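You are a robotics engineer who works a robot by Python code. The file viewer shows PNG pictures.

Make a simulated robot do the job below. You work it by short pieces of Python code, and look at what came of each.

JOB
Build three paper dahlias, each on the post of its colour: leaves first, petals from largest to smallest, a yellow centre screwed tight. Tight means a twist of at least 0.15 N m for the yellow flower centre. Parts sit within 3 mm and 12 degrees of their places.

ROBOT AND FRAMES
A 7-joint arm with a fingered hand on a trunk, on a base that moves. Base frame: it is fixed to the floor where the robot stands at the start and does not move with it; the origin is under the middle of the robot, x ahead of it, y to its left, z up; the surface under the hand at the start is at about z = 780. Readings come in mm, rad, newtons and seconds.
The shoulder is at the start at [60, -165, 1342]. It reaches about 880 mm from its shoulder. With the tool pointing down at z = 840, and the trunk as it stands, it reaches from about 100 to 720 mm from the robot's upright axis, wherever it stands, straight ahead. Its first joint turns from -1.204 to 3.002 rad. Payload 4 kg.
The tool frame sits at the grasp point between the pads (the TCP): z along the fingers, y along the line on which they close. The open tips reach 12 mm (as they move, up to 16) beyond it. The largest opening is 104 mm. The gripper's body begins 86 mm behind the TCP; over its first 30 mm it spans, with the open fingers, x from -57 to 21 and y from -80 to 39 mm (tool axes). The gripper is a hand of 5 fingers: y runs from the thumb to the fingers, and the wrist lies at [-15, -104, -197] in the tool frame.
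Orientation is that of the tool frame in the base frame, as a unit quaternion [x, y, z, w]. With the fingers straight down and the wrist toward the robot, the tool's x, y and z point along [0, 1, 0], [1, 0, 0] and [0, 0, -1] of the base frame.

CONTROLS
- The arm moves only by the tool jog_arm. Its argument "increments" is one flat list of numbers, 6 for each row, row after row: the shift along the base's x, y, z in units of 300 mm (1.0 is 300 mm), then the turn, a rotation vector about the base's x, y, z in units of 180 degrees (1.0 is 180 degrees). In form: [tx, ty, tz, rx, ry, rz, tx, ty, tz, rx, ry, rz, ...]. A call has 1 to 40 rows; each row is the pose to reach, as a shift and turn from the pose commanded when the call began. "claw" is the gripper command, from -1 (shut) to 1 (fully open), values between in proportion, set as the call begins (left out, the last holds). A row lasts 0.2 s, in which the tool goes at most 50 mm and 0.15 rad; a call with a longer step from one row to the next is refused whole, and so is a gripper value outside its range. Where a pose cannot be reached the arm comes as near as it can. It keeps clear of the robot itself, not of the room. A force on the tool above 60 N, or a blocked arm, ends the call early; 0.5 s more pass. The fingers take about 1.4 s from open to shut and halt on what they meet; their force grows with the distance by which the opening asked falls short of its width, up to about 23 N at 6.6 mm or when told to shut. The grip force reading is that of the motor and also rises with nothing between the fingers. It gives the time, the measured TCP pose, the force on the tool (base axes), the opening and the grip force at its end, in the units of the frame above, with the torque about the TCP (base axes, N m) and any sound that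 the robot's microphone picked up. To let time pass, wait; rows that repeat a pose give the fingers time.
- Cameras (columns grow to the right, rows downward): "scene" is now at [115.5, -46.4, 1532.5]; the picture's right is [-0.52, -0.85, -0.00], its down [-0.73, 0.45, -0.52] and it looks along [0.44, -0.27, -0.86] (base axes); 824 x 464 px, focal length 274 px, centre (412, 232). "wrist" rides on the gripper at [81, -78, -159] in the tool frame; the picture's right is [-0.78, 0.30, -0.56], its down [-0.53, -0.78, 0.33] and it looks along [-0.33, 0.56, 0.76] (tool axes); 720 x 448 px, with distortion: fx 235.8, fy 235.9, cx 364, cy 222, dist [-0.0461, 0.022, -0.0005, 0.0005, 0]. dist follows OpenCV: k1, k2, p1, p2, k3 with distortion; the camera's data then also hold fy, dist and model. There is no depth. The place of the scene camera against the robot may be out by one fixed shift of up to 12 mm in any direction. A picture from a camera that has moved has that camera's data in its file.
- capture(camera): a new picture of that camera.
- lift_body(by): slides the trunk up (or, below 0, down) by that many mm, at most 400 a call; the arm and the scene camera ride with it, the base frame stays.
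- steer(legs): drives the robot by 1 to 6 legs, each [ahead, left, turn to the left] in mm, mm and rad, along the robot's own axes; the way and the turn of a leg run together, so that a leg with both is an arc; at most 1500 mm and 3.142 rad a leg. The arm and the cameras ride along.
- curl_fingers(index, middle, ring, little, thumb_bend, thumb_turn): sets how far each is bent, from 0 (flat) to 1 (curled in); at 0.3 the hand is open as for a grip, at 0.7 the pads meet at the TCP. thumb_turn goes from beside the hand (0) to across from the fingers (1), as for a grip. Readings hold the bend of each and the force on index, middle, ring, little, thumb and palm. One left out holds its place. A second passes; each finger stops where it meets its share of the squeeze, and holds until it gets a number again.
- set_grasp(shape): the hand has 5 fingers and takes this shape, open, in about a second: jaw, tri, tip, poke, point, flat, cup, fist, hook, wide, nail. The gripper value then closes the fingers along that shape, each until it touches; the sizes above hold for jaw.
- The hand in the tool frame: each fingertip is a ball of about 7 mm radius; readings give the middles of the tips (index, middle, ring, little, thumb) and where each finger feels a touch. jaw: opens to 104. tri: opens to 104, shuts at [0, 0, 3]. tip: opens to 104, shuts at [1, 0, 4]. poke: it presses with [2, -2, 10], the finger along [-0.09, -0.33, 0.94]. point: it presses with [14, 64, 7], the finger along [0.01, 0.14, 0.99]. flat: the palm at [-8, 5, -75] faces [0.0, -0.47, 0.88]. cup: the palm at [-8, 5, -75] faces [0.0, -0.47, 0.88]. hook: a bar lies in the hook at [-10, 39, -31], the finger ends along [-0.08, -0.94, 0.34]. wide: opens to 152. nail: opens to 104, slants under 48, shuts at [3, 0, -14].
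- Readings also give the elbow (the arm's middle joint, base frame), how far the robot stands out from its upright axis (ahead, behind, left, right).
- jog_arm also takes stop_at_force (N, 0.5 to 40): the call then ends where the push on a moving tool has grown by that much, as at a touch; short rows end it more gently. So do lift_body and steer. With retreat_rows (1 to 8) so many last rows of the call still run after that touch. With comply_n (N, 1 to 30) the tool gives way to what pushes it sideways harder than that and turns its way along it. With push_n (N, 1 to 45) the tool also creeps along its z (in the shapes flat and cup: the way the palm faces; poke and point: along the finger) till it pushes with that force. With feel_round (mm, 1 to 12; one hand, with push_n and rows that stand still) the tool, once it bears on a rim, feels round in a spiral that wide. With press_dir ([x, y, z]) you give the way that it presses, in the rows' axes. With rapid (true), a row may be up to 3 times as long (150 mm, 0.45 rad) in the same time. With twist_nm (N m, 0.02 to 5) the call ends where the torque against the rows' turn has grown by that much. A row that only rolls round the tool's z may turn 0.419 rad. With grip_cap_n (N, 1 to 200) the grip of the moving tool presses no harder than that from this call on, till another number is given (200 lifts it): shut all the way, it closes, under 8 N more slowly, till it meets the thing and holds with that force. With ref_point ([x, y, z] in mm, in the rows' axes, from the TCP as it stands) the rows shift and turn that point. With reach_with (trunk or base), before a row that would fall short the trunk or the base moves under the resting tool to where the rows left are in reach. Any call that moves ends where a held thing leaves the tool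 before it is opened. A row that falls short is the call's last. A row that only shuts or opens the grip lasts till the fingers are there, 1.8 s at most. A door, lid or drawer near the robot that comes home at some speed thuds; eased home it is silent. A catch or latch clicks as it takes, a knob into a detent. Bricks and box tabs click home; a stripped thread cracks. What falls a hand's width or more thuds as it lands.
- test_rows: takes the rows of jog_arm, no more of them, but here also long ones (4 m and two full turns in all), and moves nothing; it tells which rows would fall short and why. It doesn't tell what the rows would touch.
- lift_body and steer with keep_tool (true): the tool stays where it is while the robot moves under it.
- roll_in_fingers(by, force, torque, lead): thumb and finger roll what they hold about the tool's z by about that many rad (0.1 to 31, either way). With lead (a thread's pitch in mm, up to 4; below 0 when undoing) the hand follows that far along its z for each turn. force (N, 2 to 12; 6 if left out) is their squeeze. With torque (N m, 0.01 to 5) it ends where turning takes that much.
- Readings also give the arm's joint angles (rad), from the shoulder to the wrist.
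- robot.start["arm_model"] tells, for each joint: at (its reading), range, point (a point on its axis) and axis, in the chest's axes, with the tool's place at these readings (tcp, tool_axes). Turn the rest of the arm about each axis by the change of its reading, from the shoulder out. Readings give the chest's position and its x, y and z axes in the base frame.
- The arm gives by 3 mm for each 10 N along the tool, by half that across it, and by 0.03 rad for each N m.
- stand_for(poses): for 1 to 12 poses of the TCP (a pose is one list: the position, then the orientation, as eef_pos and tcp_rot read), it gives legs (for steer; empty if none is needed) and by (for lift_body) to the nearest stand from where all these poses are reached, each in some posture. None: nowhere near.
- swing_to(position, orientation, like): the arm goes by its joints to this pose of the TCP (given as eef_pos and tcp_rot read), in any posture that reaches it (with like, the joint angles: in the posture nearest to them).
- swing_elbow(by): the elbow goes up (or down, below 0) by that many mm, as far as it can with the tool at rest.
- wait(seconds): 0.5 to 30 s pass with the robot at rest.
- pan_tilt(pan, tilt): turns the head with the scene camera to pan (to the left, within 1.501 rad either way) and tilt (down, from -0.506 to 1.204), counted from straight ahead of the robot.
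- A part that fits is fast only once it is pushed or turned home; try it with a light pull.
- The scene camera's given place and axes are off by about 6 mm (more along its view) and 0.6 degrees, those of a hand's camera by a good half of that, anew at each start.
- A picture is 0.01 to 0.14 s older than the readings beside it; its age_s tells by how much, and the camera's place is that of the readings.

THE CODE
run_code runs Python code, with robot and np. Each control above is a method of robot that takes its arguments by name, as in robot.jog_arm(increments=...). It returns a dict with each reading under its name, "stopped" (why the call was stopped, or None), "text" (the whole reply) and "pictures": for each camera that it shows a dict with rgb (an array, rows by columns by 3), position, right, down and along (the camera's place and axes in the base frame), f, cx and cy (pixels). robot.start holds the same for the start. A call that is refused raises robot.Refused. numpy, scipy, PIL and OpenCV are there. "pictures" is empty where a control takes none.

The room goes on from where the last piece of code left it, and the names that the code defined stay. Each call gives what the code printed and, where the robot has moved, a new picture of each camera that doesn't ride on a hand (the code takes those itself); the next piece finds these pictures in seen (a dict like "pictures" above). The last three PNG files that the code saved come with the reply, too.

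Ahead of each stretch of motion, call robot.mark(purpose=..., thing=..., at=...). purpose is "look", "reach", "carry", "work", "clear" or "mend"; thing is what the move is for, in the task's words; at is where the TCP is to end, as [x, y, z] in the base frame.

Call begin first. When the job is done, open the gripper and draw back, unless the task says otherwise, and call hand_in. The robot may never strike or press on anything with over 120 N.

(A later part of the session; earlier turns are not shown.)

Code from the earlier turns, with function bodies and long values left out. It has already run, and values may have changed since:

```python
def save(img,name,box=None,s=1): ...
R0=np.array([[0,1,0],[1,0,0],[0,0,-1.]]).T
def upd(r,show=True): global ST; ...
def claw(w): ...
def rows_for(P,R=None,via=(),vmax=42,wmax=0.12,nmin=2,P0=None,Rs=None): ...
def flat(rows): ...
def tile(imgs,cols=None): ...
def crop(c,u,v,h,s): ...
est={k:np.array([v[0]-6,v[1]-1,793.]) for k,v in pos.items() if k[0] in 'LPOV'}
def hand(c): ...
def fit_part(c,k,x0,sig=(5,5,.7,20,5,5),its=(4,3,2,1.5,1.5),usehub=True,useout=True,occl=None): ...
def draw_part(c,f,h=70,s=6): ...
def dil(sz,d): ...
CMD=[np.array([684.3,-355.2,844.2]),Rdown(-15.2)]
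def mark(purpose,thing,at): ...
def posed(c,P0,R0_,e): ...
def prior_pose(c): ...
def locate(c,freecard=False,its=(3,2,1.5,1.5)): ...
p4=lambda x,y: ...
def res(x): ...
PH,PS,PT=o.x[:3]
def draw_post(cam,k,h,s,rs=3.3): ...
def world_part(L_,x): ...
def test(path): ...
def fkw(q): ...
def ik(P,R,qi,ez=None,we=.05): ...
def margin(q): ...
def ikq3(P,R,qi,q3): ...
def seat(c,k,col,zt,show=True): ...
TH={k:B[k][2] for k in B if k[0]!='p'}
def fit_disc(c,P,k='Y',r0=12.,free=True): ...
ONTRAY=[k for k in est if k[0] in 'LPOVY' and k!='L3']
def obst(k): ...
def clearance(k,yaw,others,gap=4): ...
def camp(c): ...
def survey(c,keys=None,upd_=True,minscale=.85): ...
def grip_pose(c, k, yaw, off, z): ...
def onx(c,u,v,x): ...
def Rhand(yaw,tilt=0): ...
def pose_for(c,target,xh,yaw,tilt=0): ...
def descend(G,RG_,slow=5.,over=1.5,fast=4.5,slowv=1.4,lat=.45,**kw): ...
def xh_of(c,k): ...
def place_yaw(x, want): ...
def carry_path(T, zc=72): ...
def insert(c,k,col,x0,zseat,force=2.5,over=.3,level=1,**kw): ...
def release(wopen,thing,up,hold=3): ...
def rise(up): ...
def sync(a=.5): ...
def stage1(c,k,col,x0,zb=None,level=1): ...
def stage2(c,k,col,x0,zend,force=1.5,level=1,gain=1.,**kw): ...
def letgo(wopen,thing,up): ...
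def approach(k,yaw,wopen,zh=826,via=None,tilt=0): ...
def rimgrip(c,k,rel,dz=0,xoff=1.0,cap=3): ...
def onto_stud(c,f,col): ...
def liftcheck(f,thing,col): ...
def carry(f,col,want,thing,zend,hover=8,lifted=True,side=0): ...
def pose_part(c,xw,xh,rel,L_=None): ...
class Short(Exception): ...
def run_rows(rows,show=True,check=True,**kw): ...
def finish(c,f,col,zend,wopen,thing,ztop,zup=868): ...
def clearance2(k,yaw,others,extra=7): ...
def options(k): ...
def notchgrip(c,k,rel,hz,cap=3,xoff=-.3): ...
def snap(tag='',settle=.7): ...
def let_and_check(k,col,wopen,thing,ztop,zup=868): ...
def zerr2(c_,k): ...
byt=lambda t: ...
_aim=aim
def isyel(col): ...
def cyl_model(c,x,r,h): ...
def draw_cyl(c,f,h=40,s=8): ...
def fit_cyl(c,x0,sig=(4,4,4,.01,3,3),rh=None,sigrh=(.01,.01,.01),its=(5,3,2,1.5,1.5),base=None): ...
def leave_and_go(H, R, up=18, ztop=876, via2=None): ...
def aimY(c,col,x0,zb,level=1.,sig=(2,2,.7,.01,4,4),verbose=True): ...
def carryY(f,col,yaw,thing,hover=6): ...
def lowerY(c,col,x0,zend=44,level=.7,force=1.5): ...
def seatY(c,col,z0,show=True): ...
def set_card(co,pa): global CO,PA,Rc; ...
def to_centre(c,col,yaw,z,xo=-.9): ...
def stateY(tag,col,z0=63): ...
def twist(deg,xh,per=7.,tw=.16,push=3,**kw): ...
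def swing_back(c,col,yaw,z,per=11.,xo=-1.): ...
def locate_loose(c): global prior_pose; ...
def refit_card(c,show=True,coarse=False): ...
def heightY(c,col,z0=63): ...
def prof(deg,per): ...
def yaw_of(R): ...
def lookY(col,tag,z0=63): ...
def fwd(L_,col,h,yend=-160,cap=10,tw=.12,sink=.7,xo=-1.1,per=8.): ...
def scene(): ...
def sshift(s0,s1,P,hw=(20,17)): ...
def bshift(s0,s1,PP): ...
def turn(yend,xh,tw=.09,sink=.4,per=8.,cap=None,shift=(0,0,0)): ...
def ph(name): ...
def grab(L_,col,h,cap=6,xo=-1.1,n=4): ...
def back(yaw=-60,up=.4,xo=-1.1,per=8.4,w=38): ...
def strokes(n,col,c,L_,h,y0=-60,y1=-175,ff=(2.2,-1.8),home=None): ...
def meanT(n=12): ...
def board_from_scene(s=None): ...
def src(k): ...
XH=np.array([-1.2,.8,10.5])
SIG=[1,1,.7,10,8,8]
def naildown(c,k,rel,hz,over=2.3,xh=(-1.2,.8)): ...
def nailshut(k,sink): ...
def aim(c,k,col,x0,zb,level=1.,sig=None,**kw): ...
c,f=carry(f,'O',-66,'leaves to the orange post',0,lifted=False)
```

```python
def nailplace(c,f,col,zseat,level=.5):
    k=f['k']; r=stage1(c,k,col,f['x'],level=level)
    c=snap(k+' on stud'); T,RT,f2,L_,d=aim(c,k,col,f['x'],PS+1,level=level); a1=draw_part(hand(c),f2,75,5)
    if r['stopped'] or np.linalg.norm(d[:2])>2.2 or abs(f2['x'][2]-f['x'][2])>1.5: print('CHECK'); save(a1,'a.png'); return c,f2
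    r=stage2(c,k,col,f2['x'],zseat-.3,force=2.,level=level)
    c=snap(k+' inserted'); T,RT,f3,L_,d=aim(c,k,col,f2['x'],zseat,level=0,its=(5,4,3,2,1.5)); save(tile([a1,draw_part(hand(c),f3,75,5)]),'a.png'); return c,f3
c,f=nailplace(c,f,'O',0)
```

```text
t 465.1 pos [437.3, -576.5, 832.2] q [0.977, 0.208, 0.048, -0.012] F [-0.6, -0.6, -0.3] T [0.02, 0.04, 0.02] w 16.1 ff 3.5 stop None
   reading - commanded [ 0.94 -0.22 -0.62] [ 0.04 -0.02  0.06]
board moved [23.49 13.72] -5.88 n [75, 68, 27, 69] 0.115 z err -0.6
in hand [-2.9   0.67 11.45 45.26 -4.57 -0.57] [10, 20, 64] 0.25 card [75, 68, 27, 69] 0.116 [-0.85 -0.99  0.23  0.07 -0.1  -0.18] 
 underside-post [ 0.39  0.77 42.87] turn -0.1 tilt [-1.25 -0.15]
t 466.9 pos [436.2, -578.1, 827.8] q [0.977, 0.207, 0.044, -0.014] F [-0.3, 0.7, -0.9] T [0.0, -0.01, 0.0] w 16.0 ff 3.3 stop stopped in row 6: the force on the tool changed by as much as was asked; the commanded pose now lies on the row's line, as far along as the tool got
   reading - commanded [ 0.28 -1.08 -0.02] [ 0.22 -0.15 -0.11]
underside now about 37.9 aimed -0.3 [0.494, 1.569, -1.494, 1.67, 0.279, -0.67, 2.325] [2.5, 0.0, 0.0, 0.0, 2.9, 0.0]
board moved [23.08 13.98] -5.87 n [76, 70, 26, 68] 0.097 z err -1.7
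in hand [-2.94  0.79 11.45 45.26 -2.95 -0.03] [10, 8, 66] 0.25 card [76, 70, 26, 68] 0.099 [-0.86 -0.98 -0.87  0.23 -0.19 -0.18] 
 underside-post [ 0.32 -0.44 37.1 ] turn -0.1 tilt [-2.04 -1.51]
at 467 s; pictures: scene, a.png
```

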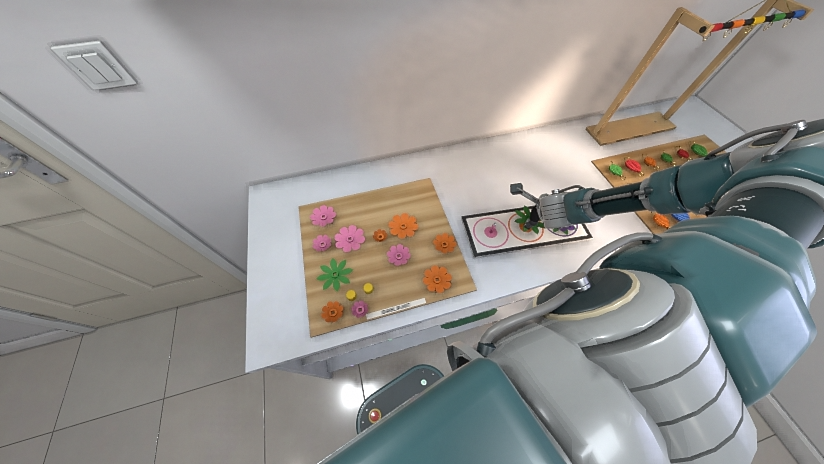

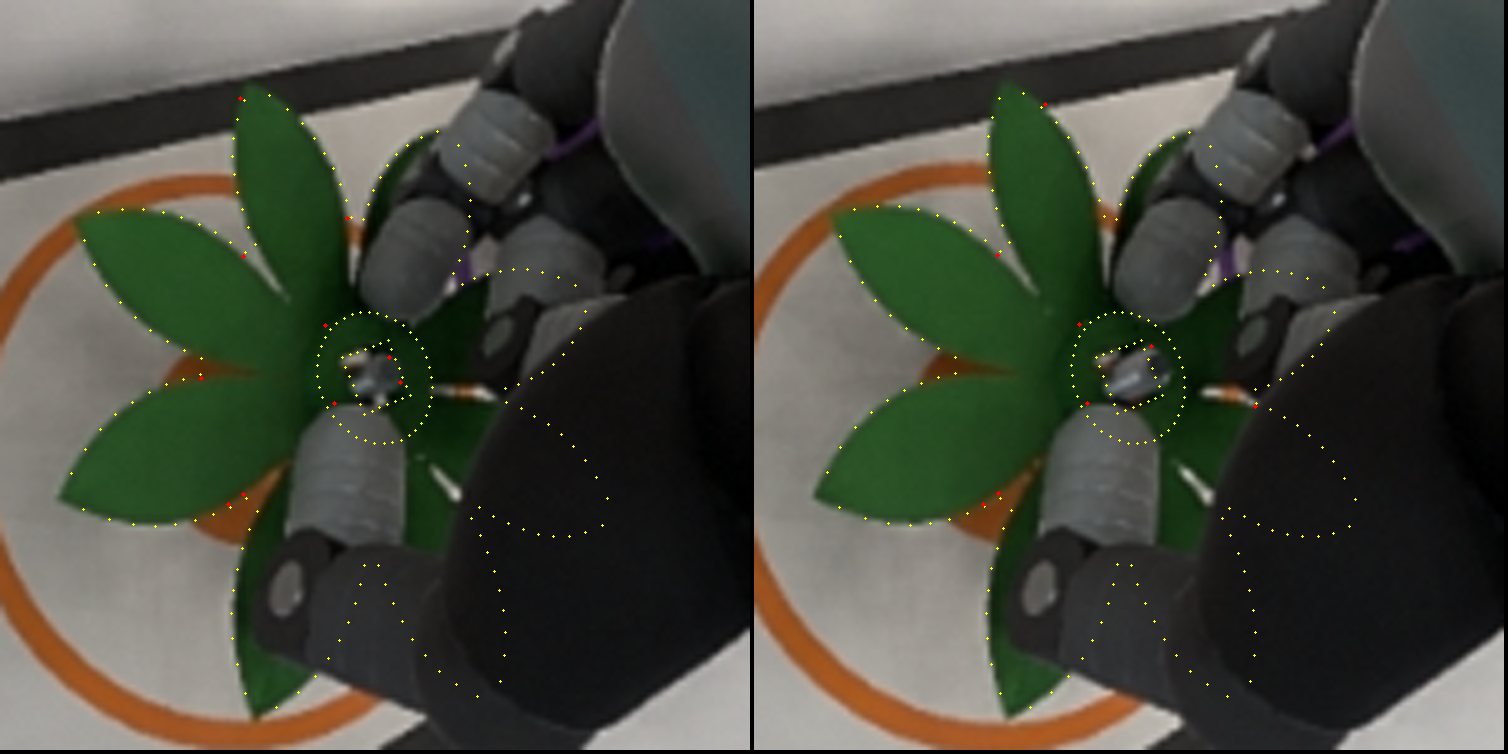

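```python
r=stage2(c,'L2','O',f['x'],-.3,force=3.,level=0,gain=.5)
c=snap('L2 inserted'); T,RT,f,L_,d=aim(c,'L2','O',f['x'],0,level=0,its=(5,4,3,2,1.5)); save(draw_part(hand(c),f,75,6),'a.png')
```

```text
t 469.7 pos [436.9, -577.5, 790.2] q [0.977, 0.207, 0.045, -0.015] F [-0.6, 1.1, -0.4] T [-0.03, -0.03, -0.01] w 15.6 ff 4.6 stop stopped in row 10: the force on the tool changed by as much as was asked; the commanded pose now lies on the row's line, as far along as the tool got
   reading - commanded [ 1.13 -0.7  -0.22] [ 0.35 -0.24 -0.21]
underside now about -0.3 aimed -0.3 [0.457, 1.478, -1.506, 1.569, 0.211, -0.648, 2.398] [5.2, 1.0, 0.0, 0.1, 6.4, 0.1]
board moved [23.76 13.81] -5.87 n [67, 64, 24, 50] 0.102 z err -0.3
in hand [-2.34  1.3  11.23 45.04 -5.11  0.19] [5, 6, 68] 0.22 card [67, 64, 24, 50] 0.102 [-0.89 -1.    0.54  0.27 -0.16 -0.18] 
 underside-post [ 0.33 -0.3   0.84] turn -0.2 tilt [ 0.02 -0.94]
at 470 s; pictures: scene, a.png
```

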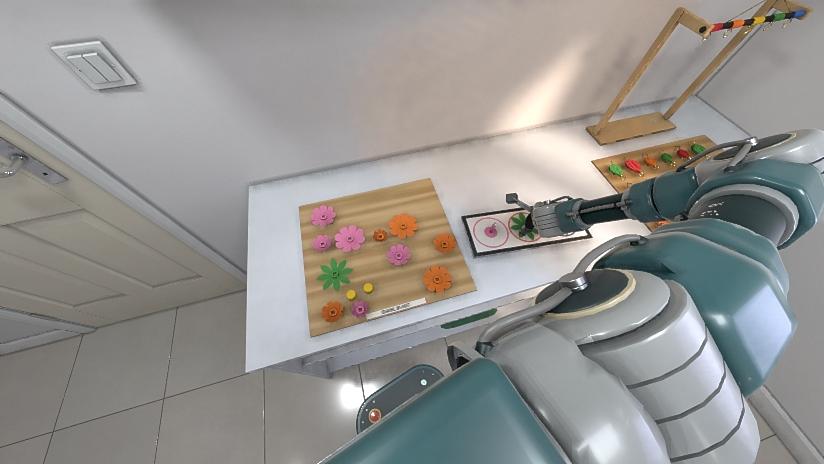

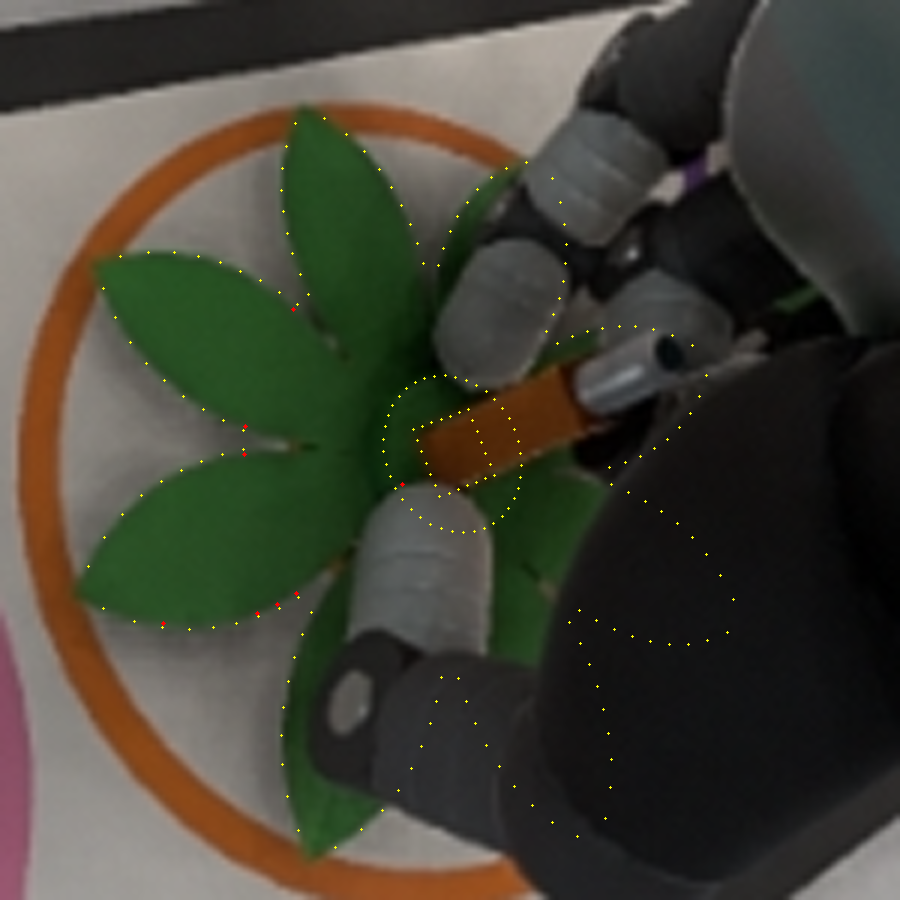

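```python
def release_only(wopen,thing,up):
    mark('clear',thing,CMD[0]+[0,0,up]); r=run_rows([[0]*6]*3,claw=claw(wopen),grip_cap_n=200); print(r['finger forces'],r['width']); return r
def leave_rows(H,R,up,ztop=868,vup=16):
    # straight up along the post, then on in one flowing path; the turn starts once clear
    sync(.3); P0=CMD[0]; d=H-P0; L=np.linalg.norm(d[:2])
    zs=[2.,8.]
    while zs[-1]<up: zs.append(min(up,zs[-1]+vup))
    P1=P0+[0,0,up]; via=[np.r_[(P0+d*min(.25,50/L))[:2],max(ztop,P1[2]+6)],np.r_[(H-d*min(.4,120/L))[:2],max(H[2]+25,ztop-6)]]
    rr=rows_for(H,R,via,P0=P1,Rs=CMD[1]); rr[:,2]+=up/300
    return np.r_[[[0,0,z/300,0,0,0] for z in zs],rr]
def next_part(k,rel,up,thing,tilt=0,zh=824,xh=None,ztop=868,**kw):
    R=Rhand(TH[k]+rel,tilt)@R0; H=np.r_[est[k][:2],zh] if xh is None else pose_for(None,est[k],xh,TH[k]+rel,tilt)[0]+[0,0,36]
    rows=leave_rows(H,R,up,ztop); t=robot.test_rows(increments=flat(rows))['text'].split('\n')[0]
    if 'every row' not in t: print(t); return None
    mark('reach',thing,np.r_[est[k][:2],800 if xh is None else 784]); r=run_rows(rows,**kw); print(r['joint angles'],r['finger forces']); sync(.5)
    c=snap('over '+k); sv=survey(c,minscale=.8)
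    if k[0]!='Y' and k not in sv: print('NOT SEEN',k)
    return c
r=release_only(30,'leaves on the orange post',60); ONTRAY.remove('L2')
c=snap('L2 let go'); f1,L_=seat(c,'L2','O',7); a1=draw_part(L_['cam'],f1,75,5)
if max(r['finger forces'])<2:
    c=next_part('O1',-22.5,60,'largest orange petals',8,xh=XH)
    save(tile([a1,crop(c,350,270,75,5)]),'a.png')
```

```text
t 471.6 pos [437.9, -576.0, 790.6] q [0.977, 0.208, 0.044, -0.014] F [-0.7, 0.8, -0.8] T [0.02, 0.02, 0.0] w 29.3 ff 0.1 stop None
   reading - commanded [2.13 0.8  0.18] [ 0.21 -0.15 -0.1 ]
[0.0, 0.4, 0.0, 0.0, 0.0, 0.0] 29.3
seat L2 [ 0.26 -0.22  7.82 -0.36  0.8  -0.14] [15, 14, 61] 0.22
t 476.1 pos [632.8, -252.4, 818.7] q [0.895, 0.44, 0.062, -0.03] F [1.4, -0.1, -0.3] T [-0.03, 0.02, 0.03] w 29.3 ff 0.0 stop None
   reading - commanded [ 1.22  0.52 -0.55] [-0.11  0.02 -0.25]
[0.695, 0.948, -1.356, 1.742, 0.241, -1.119, 1.878] [0.0, 0.1, 0.0, 0.0, 0.0, 0.0]
P1 [673.29 -92.56] moved [-0.49  0.96] th -14.4 -14.8 [40, 28, 48] 0.26
P3 [ 549.34 -190.84] moved [1.37 0.14] th -14.9 -14.8 [40, 28, 59] 0.14
O1 [ 631.31 -252.66] moved [1.08 0.06] th -15.0 -14.9 [31, 28, 51] 0.18
O3 [ 513.38 -326.77] moved [ 0.85 -0.23] th -15.0 -14.8 [27, 28, 75] 0.17
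O5 [ 632.84 -173.94] moved [1.   0.98] th -42.0 -42.2 [40, 28, 88] 0.15
at 476 s; pictures: scene, a.png
```

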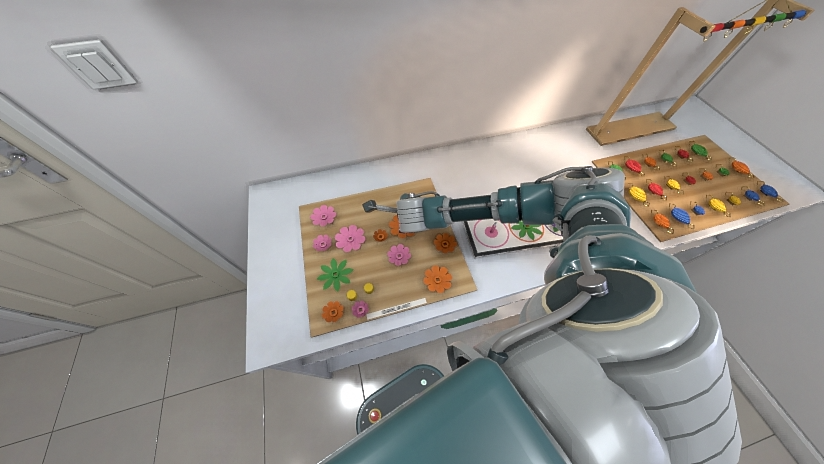

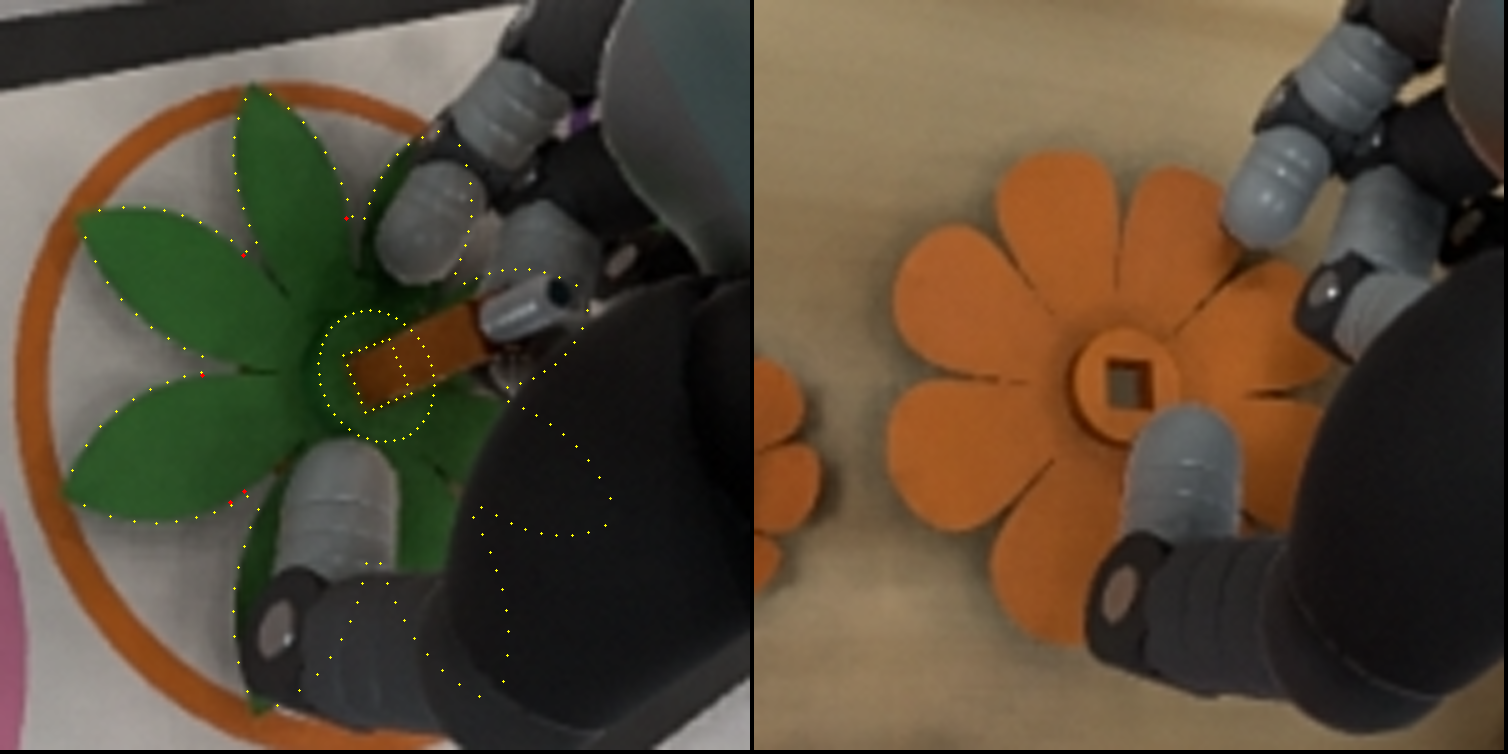

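```python
c,f,r=naildown(c,'O1',-22.5,10.0,over=2.0)
if abs(f['x'][0]+1.4)<1.6 and abs(f['x'][1]-.8)<1.1 and f['x'][2]>8.2: c,f,r=nailshut('O1',1.4)
```

```text
t 479.1 pos [632.1, -253.5, 784.7] q [0.895, 0.44, 0.062, -0.03] F [0.0, -0.4, 0.4] T [-0.02, 0.02, -0.04] w 29.3 ff 0.1 stop stopped in row 12: the force on the tool changed by as much as was asked; the commanded pose now lies on the row's line, as far along as the tool got
   reading - commanded [-0.22 -0.45 -0.01] [-0.14  0.03 -0.16]
[0.1, 0.0, 0.0, 0.1, 0.1, 0.1] [2.3, 21.8, -13.8] [2.3, -22.8, -15.2]
[-1.09  1.19  8.97 22.52 -7.96  0.03] 
 [-1.59  0.72  9.37 22.72 -6.34 -0.87] [37, 28, 36] 0.2
t 480.8 pos [632.1, -254.4, 784.5] q [0.895, 0.44, 0.063, -0.031] F [-0.5, -0.6, 2.5] T [-0.02, 0.01, 0.0] w 13.9 ff 5.6 stop None
   reading - commanded [-0.22 -1.35  1.19] [ 0.02 -0.03 -0.16]
[6.7, 0.1, 0.0, 0.1, 6.3, 0.1] [3.5, 14.4, -13.2] [1.8, -17.0, -14.2] [[2.1, 10.1, -7.8], None, None, None, [-1.2, -12.5, -6.9]]
[-1.36  1.67  9.71 22.52 -8.04  0.01] 
 [-2.38  1.46  9.77 23.6  -6.58 -0.05] [21, 20, 44] 0.28
at 481 s; pictures: scene, a.png
```

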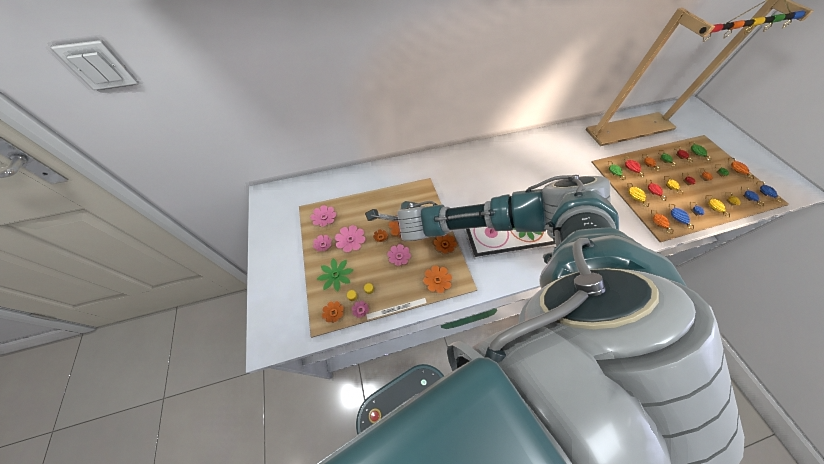

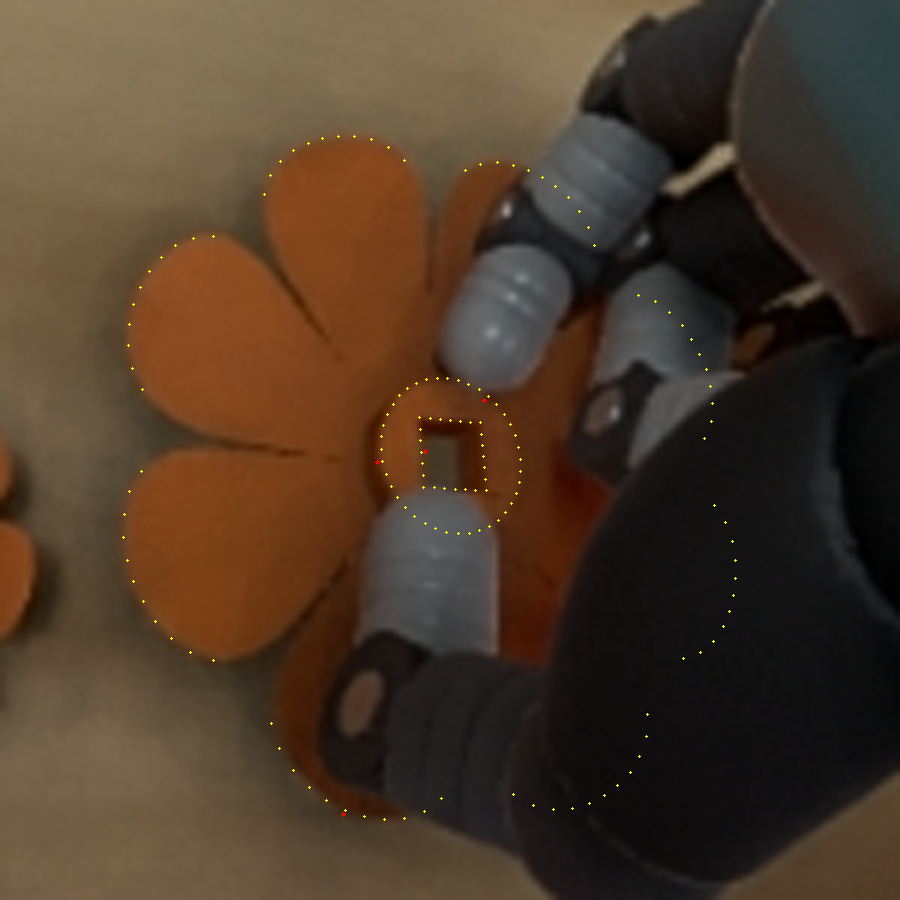

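```python
c,f=carry(f,'O',-44,'largest orange petals to the orange post',7,lifted=False)
```

```text
t 484.5 pos [434.9, -577.3, 851.4] q [0.92, 0.389, 0.052, -0.021] F [-0.2, -0.1, -0.5] T [0.01, 0.01, 0.01] w 13.0 ff 5.6 stop None
   reading - commanded [-0.98  0.21 -0.74] [-0.22 -0.    0.27]
[0.415, 1.672, -1.473, 1.669, -0.113, -0.367, 2.405] [6.6, 0.0, 0.0, 0.1, 6.6, 0.0]
board moved [23.16 14.51] -6.01 n [81, 64, 23, 85] 0.107 z err -0.5
in hand [-2.12  1.84  9.85 22.13 -8.26  1.45] [17, 16, 40] 0.25 card [81, 64, 23, 85] 0.107 [-0.88 -0.98  0.39  0.19 -0.05 -0.18] 
 underside-post [-0.83 -1.44 60.62] turn -1.2 tilt [2.19 0.12]
at 484 s; pictures: scene, a.png
```

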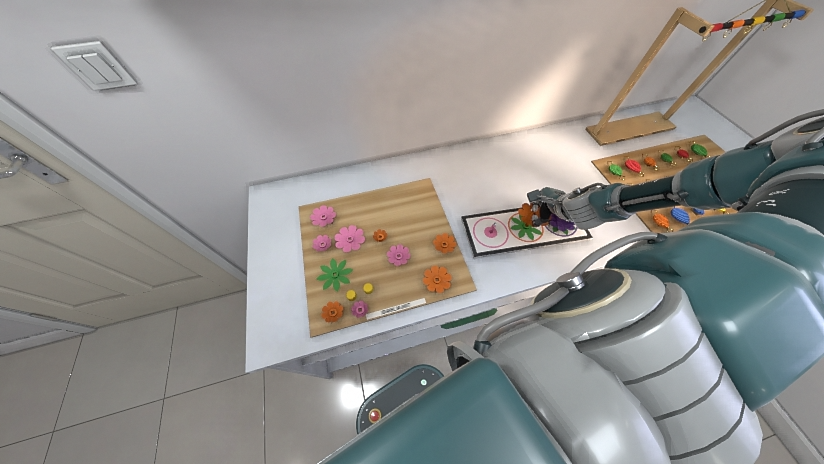

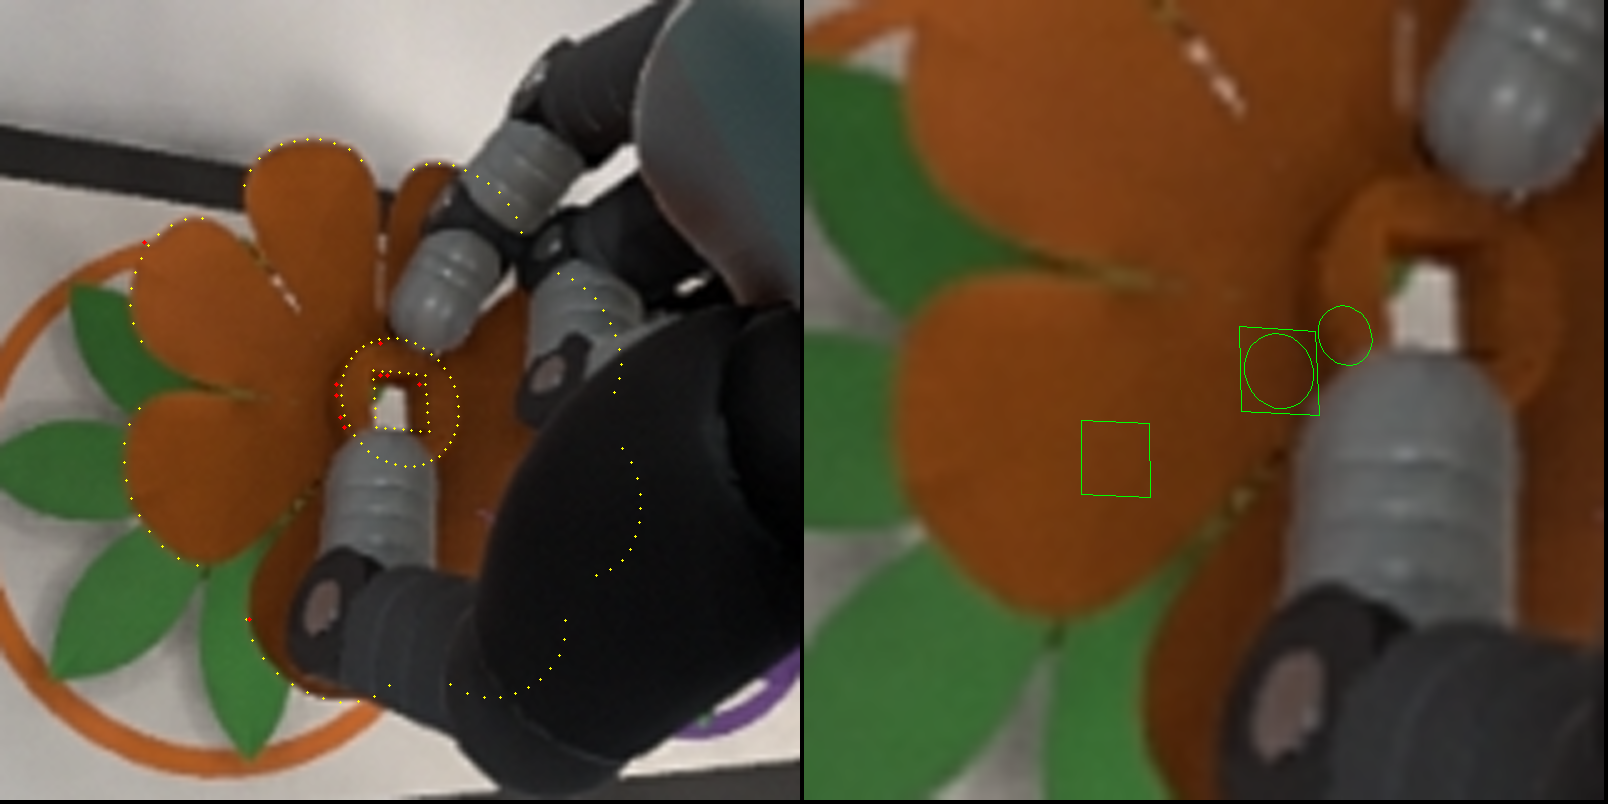

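```python
def nailplace(c,f,col,zseat,level=.5):
    k=f['k']; r=stage1(c,k,col,f['x'],level=level)
    c=snap(k+' on stud'); T,RT,f2,L_,d=aim(c,k,col,f['x'],PS+1,level=level); a1=draw_part(hand(c),f2,75,5)
    if r['stopped'] or np.linalg.norm(d[:2])>2.2 or abs(f2['x'][2]-f['x'][2])>1.5: print('CHECK'); save(a1,'a.png'); return c,f2,d
    r=stage2(c,k,col,f2['x'],zseat-.2,force=3.,level=level)
    c=snap(k+' inserted'); T,RT,f3,L_,d=aim(c,k,col,f2['x'],zseat,level=0,its=(5,4,3,2,1.5)); save(tile([a1,draw_part(hand(c),f3,75,5)]),'a.png'); return c,f3,d
c,f,d=nailplace(c,f,'O',7,level=.8)
```

```text
t 486.1 pos [436.4, -575.7, 834.0] q [0.915, 0.397, 0.068, -0.02] F [-0.2, -0.4, -0.2] T [0.01, -0.02, 0.0] w 13.0 ff 5.7 stop None
   reading - commanded [0.03 0.24 0.3 ] [ 0.34  0.   -0.06]
board moved [23.64 14.45] -5.92 n [82, 68, 23, 83] 0.099 z err -0.7
in hand [-2.25  2.16 10.17 22.08 -8.15  1.65] [14, 17, 35] 0.25 card [82, 68, 23, 83] 0.099 [-0.89 -0.98  0.18  0.31 -0.04 -0.18] 
 underside-post [-0.15  0.4  43.02] turn -0.2 tilt [ 0.5  -0.52]
t 489.3 pos [436.5, -576.7, 798.8] q [0.913, 0.401, 0.068, -0.013] F [0.5, -0.1, 0.3] T [-0.03, -0.02, 0.03] w 14.4 ff 5.8 stop stopped in row 13: the force on the tool changed by as much as was asked; the commanded pose now lies on the row's line, as far along as the tool got
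   reading - commanded [-0.08 -0.26  0.  ] [0.06 0.05 0.17]
underside now about 8.2 aimed 6.8 [0.419, 1.532, -1.564, 1.522, -0.456, -0.386, 2.735] [6.7, 0.0, 0.1, 0.0, 6.3, 0.0]
board moved [23.74 13.51] -6.04 n [81, 66, 22, 84] 0.115 z err -0.5
in hand [-2.17  1.79  9.78 22.94 -6.17 -0.53] [17, 9, 40] 0.23 card [81, 66, 22, 84] 0.115 [-0.9  -1.    0.3   0.3  -0.05 -0.18] 
 underside-post [0.07 0.3  7.63] turn 0.9 tilt [-2.83  0.14]
at 489 s; pictures: scene, a.png
```

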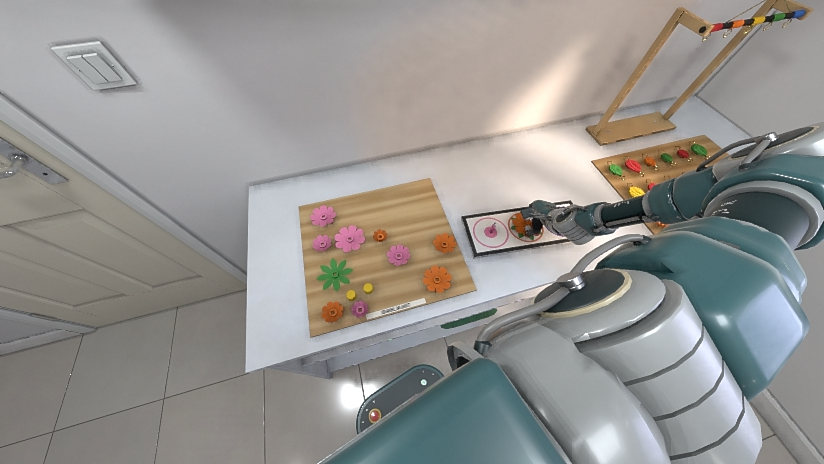

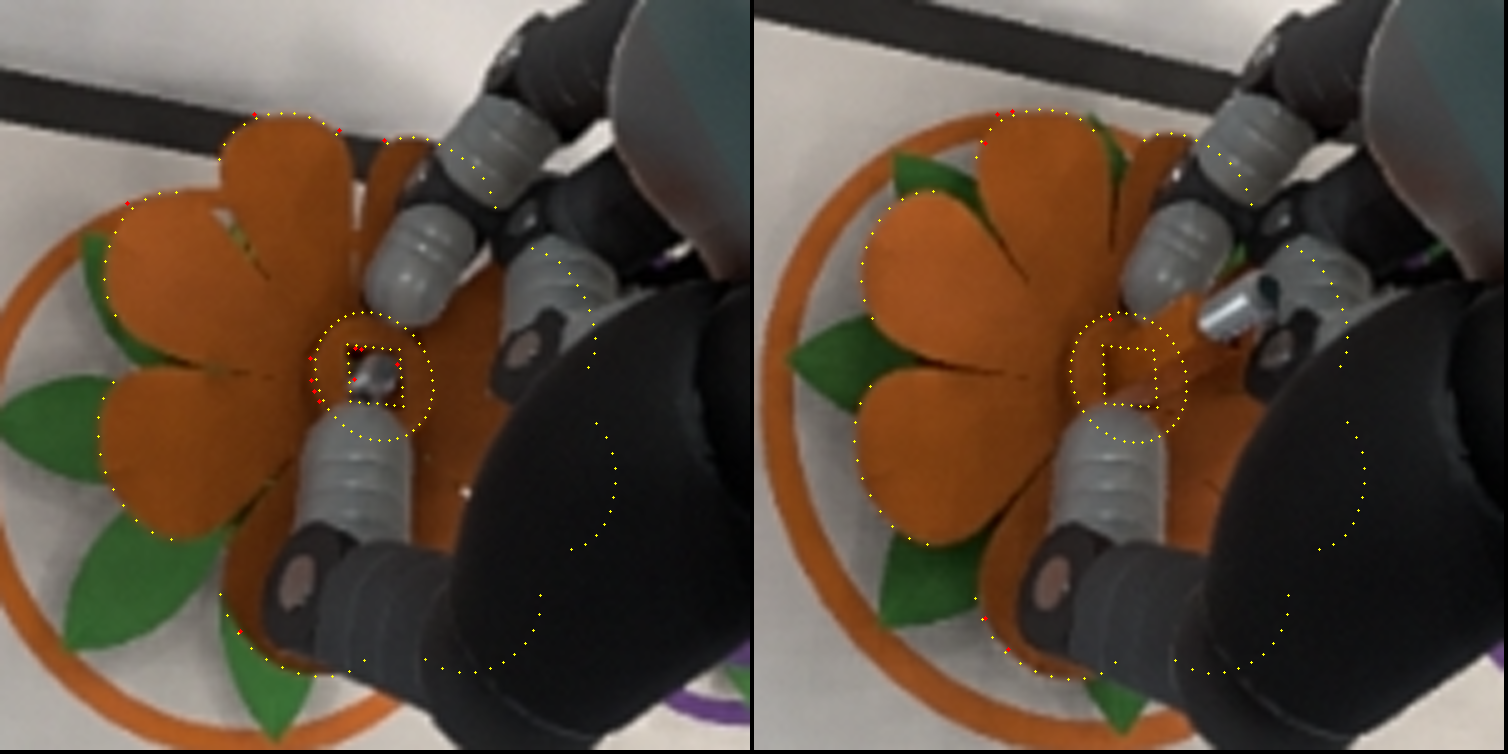

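```python
r=release_only(30,'largest orange petals',55); ONTRAY.remove('O1')
c=snap('O1 let go'); f1,L_=seat(c,'O1','O',14); a1=draw_part(L_['cam'],f1,75,5)
options('O2')
if max(r['finger forces'])<2:
    c=next_part('O2',-22.5,52,'second orange petals',zh=828)
    if c is not None:
        r=upd(robot.set_grasp(shape='tip')); print(r['fingertips'])
        save(tile([a1,crop(c,350,270,75,5)]),'a.png')
```

```text
t 491.2 pos [436.4, -576.7, 799.0] q [0.913, 0.401, 0.068, -0.013] F [-0.6, 0.2, -0.2] T [0.02, 0.04, -0.02] w 26.2 ff 3.4 stop None
   reading - commanded [-0.18 -0.26  0.2 ] [0.06 0.05 0.17]
[0.2, 0.0, 0.1, 0.0, 0.3, 0.0] 26.2
seat O1 [-0.08  0.16 14.51  0.07  0.62 -3.17] [20, 11, 33] 0.26
O2 [ 430.99 -246.94] [(-67.5, -88, -89, -2.1, 'Y3'), (-22.5, -43, -44, 25.9, 'Y3'), (22.5, 2, 1, 48.7, 'O3'), (67.5, 47, 46, 25.1, 'Y3')]
t 495.4 pos [430.8, -247.6, 830.3] q [0.917, 0.399, 0.0, -0.002] F [0.9, -0.5, 0.7] T [0.0, 0.0, 0.0] w 30.2 ff 0.1 stop None
   reading - commanded [-0.19 -0.66  2.3 ] [0.21 0.09 0.02]
[0.403, 1.114, -1.436, 2.225, -0.007, -1.531, 2.149] [0.1, 0.0, 0.0, 0.0, 0.1, 0.0]
P3 [ 548.98 -190.74] moved [-0.36  0.09] th -14.7 -14.9 [40, 28, 88] 0.2
O2 [ 431.62 -247.1 ] moved [ 0.63 -0.16] th -20.6 -20.5 [40, 28, 70] 0.26
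O5 [ 632.12 -173.75] moved [-0.72  0.18] th -42.1 -42.0 [40, 28, 80] 0.2
t 496.3 pos [430.9, -247.7, 830.4] q [0.917, 0.399, 0.0, -0.003] F [-0.9, -0.9, 0.0] T [0.04, 0.01, 0.01] w 93.2 ff 0.0 stop None
[[0.2, 59.3, 2.7], [-9.4, -3.6, -47.4], [-24.8, -6.9, -54.9], [-35.7, -7.8, -62.3], [1.0, -57.4, 2.5]]
at 496 s; pictures: scene, a.png
```

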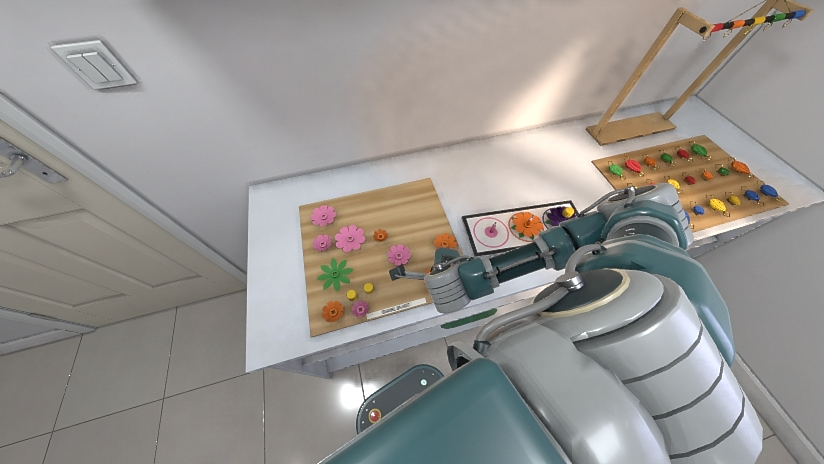

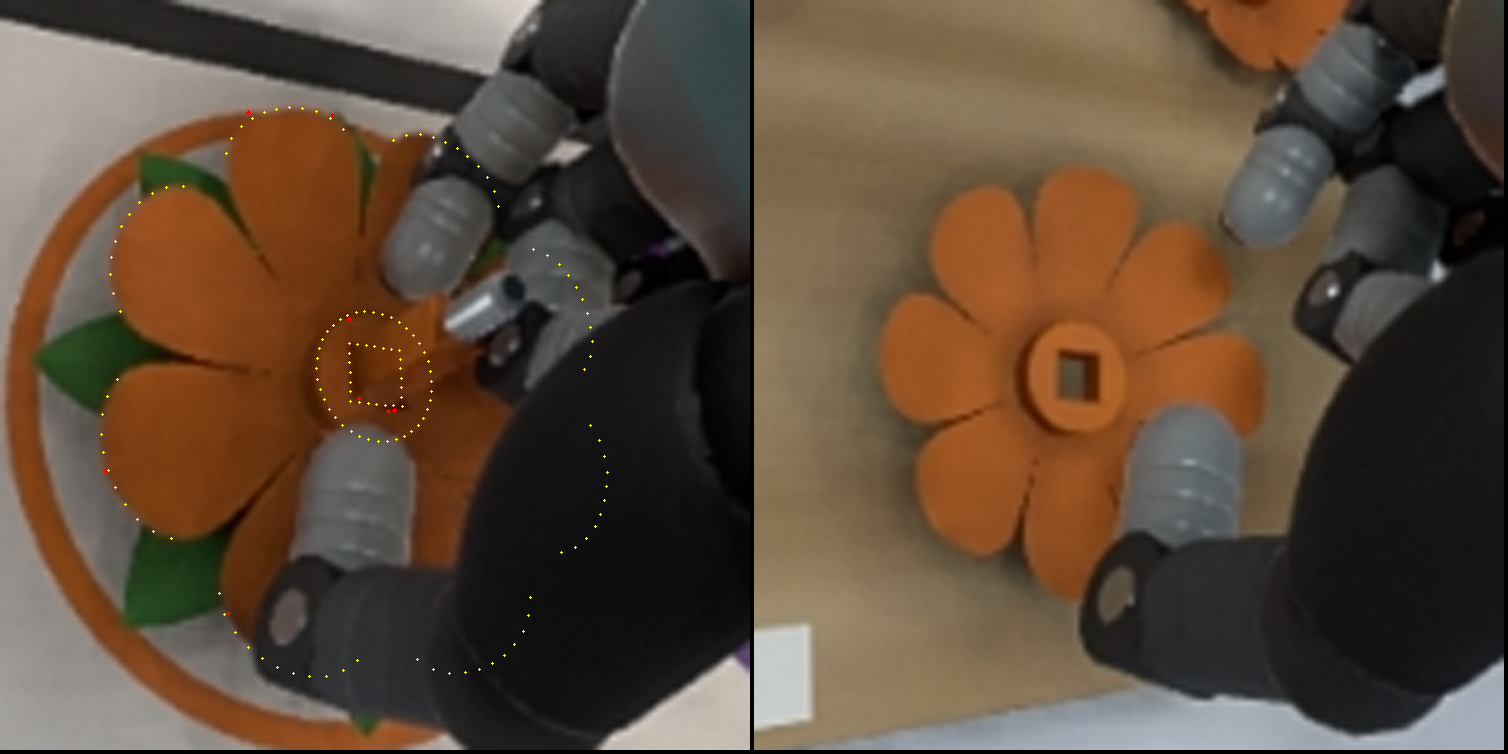

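```python
SIG=[.35,.35,1.2,10,8,8]
def notchgrip(c,k,rel,hz,cap=3,xoff=-.3,w=None):
    G,RGp=pose_for(c,est[k],[xoff,0,hz+.4],TH[k]+rel,0)
    r=descend(G,RGp,slow=2.5,over=0,stop_at_force=2,**({} if w is None else dict(claw=claw(w)))); print(r['finger forces'],r['fingertips'][0],r['fingertips'][4])
    c=snap(k+' low'); x0=xh_of(c,k); f=fit_part(hand(c),k,x0,sig=(3,3,.7,5,3,3)); print(x0,'\n',f['x'],f['n'],f['rms']); a1=draw_part(hand(c),f,70,5)
    ok=abs(f['x'][2]-hz)<1.8 and abs(f['x'][0]-xoff)<2.2 and abs(f['x'][1])<2 and f['n'][1]>15
    if ok:
        r=run_rows([[0]*6]*5,claw=-1,grip_cap_n=cap); print(r['finger forces'],r['fingertips'][0],r['fingertips'][4],r.get('touch'))
        if min(r['finger forces'][0],r['finger forces'][4])<1: r=upd(robot.wait(seconds=.5)); print(r['finger forces'],r.get('touch'))
        c=snap(k+' shut'); f=fit_part(hand(c),k,f['x'],sig=(3,3,2,5,8,8),its=(6,4,3,2,1.5)); print(f['x'],f['n'],f['rms'])
        ok=min(r['finger forces'][0],r['finger forces'][4])>1
    else: print('NOT SHUT')
    save(tile([a1,draw_part(hand(c),f,70,5)]),'a.png'); return (c if ok else None),f
c,f=notchgrip(c,'O2',-22.5,-4.9,3,w=82)
```

```text
t 498.5 pos [432.3, -247.0, 797.6] q [0.917, 0.399, 0.0, -0.003] F [-0.2, 0.0, 0.4] T [-0.01, 0.0, -0.01] w 81.3 ff 0.0 stop None
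   reading - commanded [ 0.41  0.14 -0.08] [0.37 0.16 0.15]
[0.1, 0.0, 0.1, 0.0, 0.0, 0.0] [-0.6, 48.5, 3.5] [-0.3, -49.3, 3.1]
[-0.32 -0.35 -3.88 22.43 -0.06 -0.13] 
 [-0.49  0.15 -3.5  22.39  1.78 -0.09] [40, 28, 44] 0.2
t 500.3 pos [432.5, -247.1, 798.0] q [0.917, 0.399, 0.0, -0.002] F [-0.4, 0.1, 1.0] T [0.0, -0.04, 0.01] w 61.9 ff 2.6 stop None
   reading - commanded [0.61 0.04 0.32] [0.26 0.11 0.15]
[3.8, 0.1, 0.0, 0.1, 2.7, 0.0] [-0.2, 39.2, 3.6] [-0.2, -37.7, 2.8] [[0.2, 37.3, 2.6], None, None, None, [0.1, -34.3, 0.1]]
[ 0.77  0.13 -2.17 22.32  1.28 -0.16] [40, 28, 44] 0.21
at 500 s; pictures: scene, a.png
```

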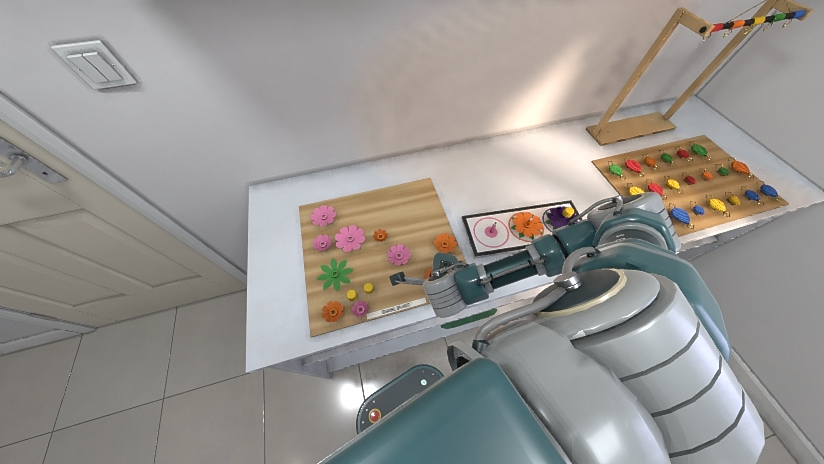

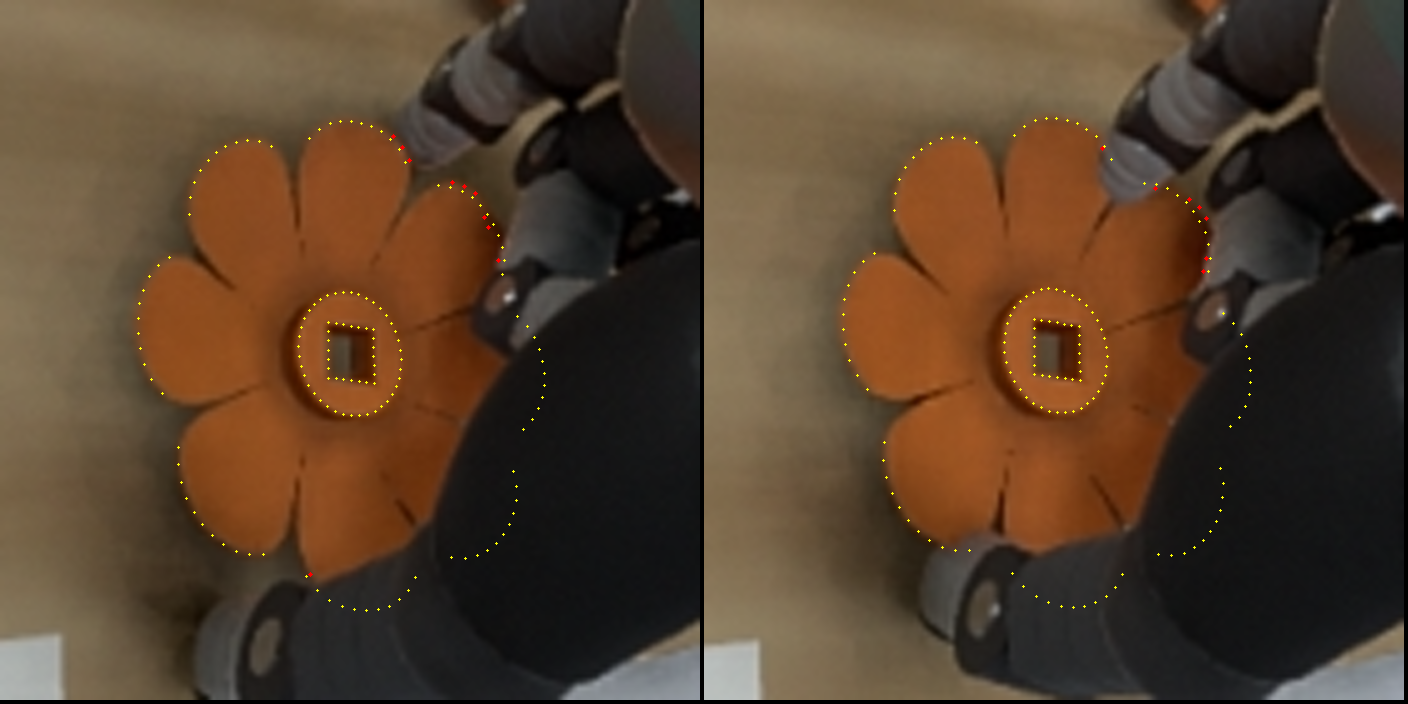

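```python
c,f=carry(f,'O',-44,'second orange petals to the orange post',16,lifted=False)
if c is not None: c,f=onto_stud(c,f,'O')
```

```text
t 503.5 pos [434.4, -575.8, 864.4] q [0.918, 0.396, -0.01, 0.002] F [0.1, -0.2, 0.3] T [0.01, -0.02, -0.01] w 61.3 ff 3.6 stop None
   reading - commanded [ 0.62 -0.35  0.21] [ 0.16 -0.03 -0.01]
[0.365, 1.693, -1.361, 1.745, 0.178, -0.503, 2.039] [3.1, 0.1, 0.0, 0.0, 2.7, 0.0]
board moved [23.71 13.9 ] -5.93 n [76, 64, 24, 88] 0.121 z err -1.4
in hand [ 0.63  0.02 -1.96 22.52  0.66 -0.05] [39, 27, 35] 0.22 card [76, 63, 24, 88] 0.118 [-0.91 -0.95 -0.58  0.27  0.01 -0.18] 
 underside-post [-0.65 -1.56 60.46] turn -0.1 tilt [ 0.49 -0.01]
t 505.1 pos [434.8, -574.6, 845.6] q [0.919, 0.395, -0.008, 0.008] F [0.4, -0.4, -0.1] T [-0.04, 0.0, 0.04] w 61.3 ff 3.0 stop None
   reading - commanded [ 0.13 -0.5  -0.73] [-0.37 -0.02 -0.21]
board moved [23.2  13.43] -5.92 n [80, 64, 24, 96] 0.116 z err -1.3
in hand [ 0.4   0.15 -1.27 22.83 -0.29 -0.39] [34, 27, 33] 0.26 card [80, 64, 24, 96] 0.116 [-0.93 -0.97 -0.46  0.28  0.05 -0.18] 
 underside-post [ 0.28  0.35 42.89] turn 0.2 tilt [0.46 1.22]
at 505 s; pictures: scene, a.png, b.png
```

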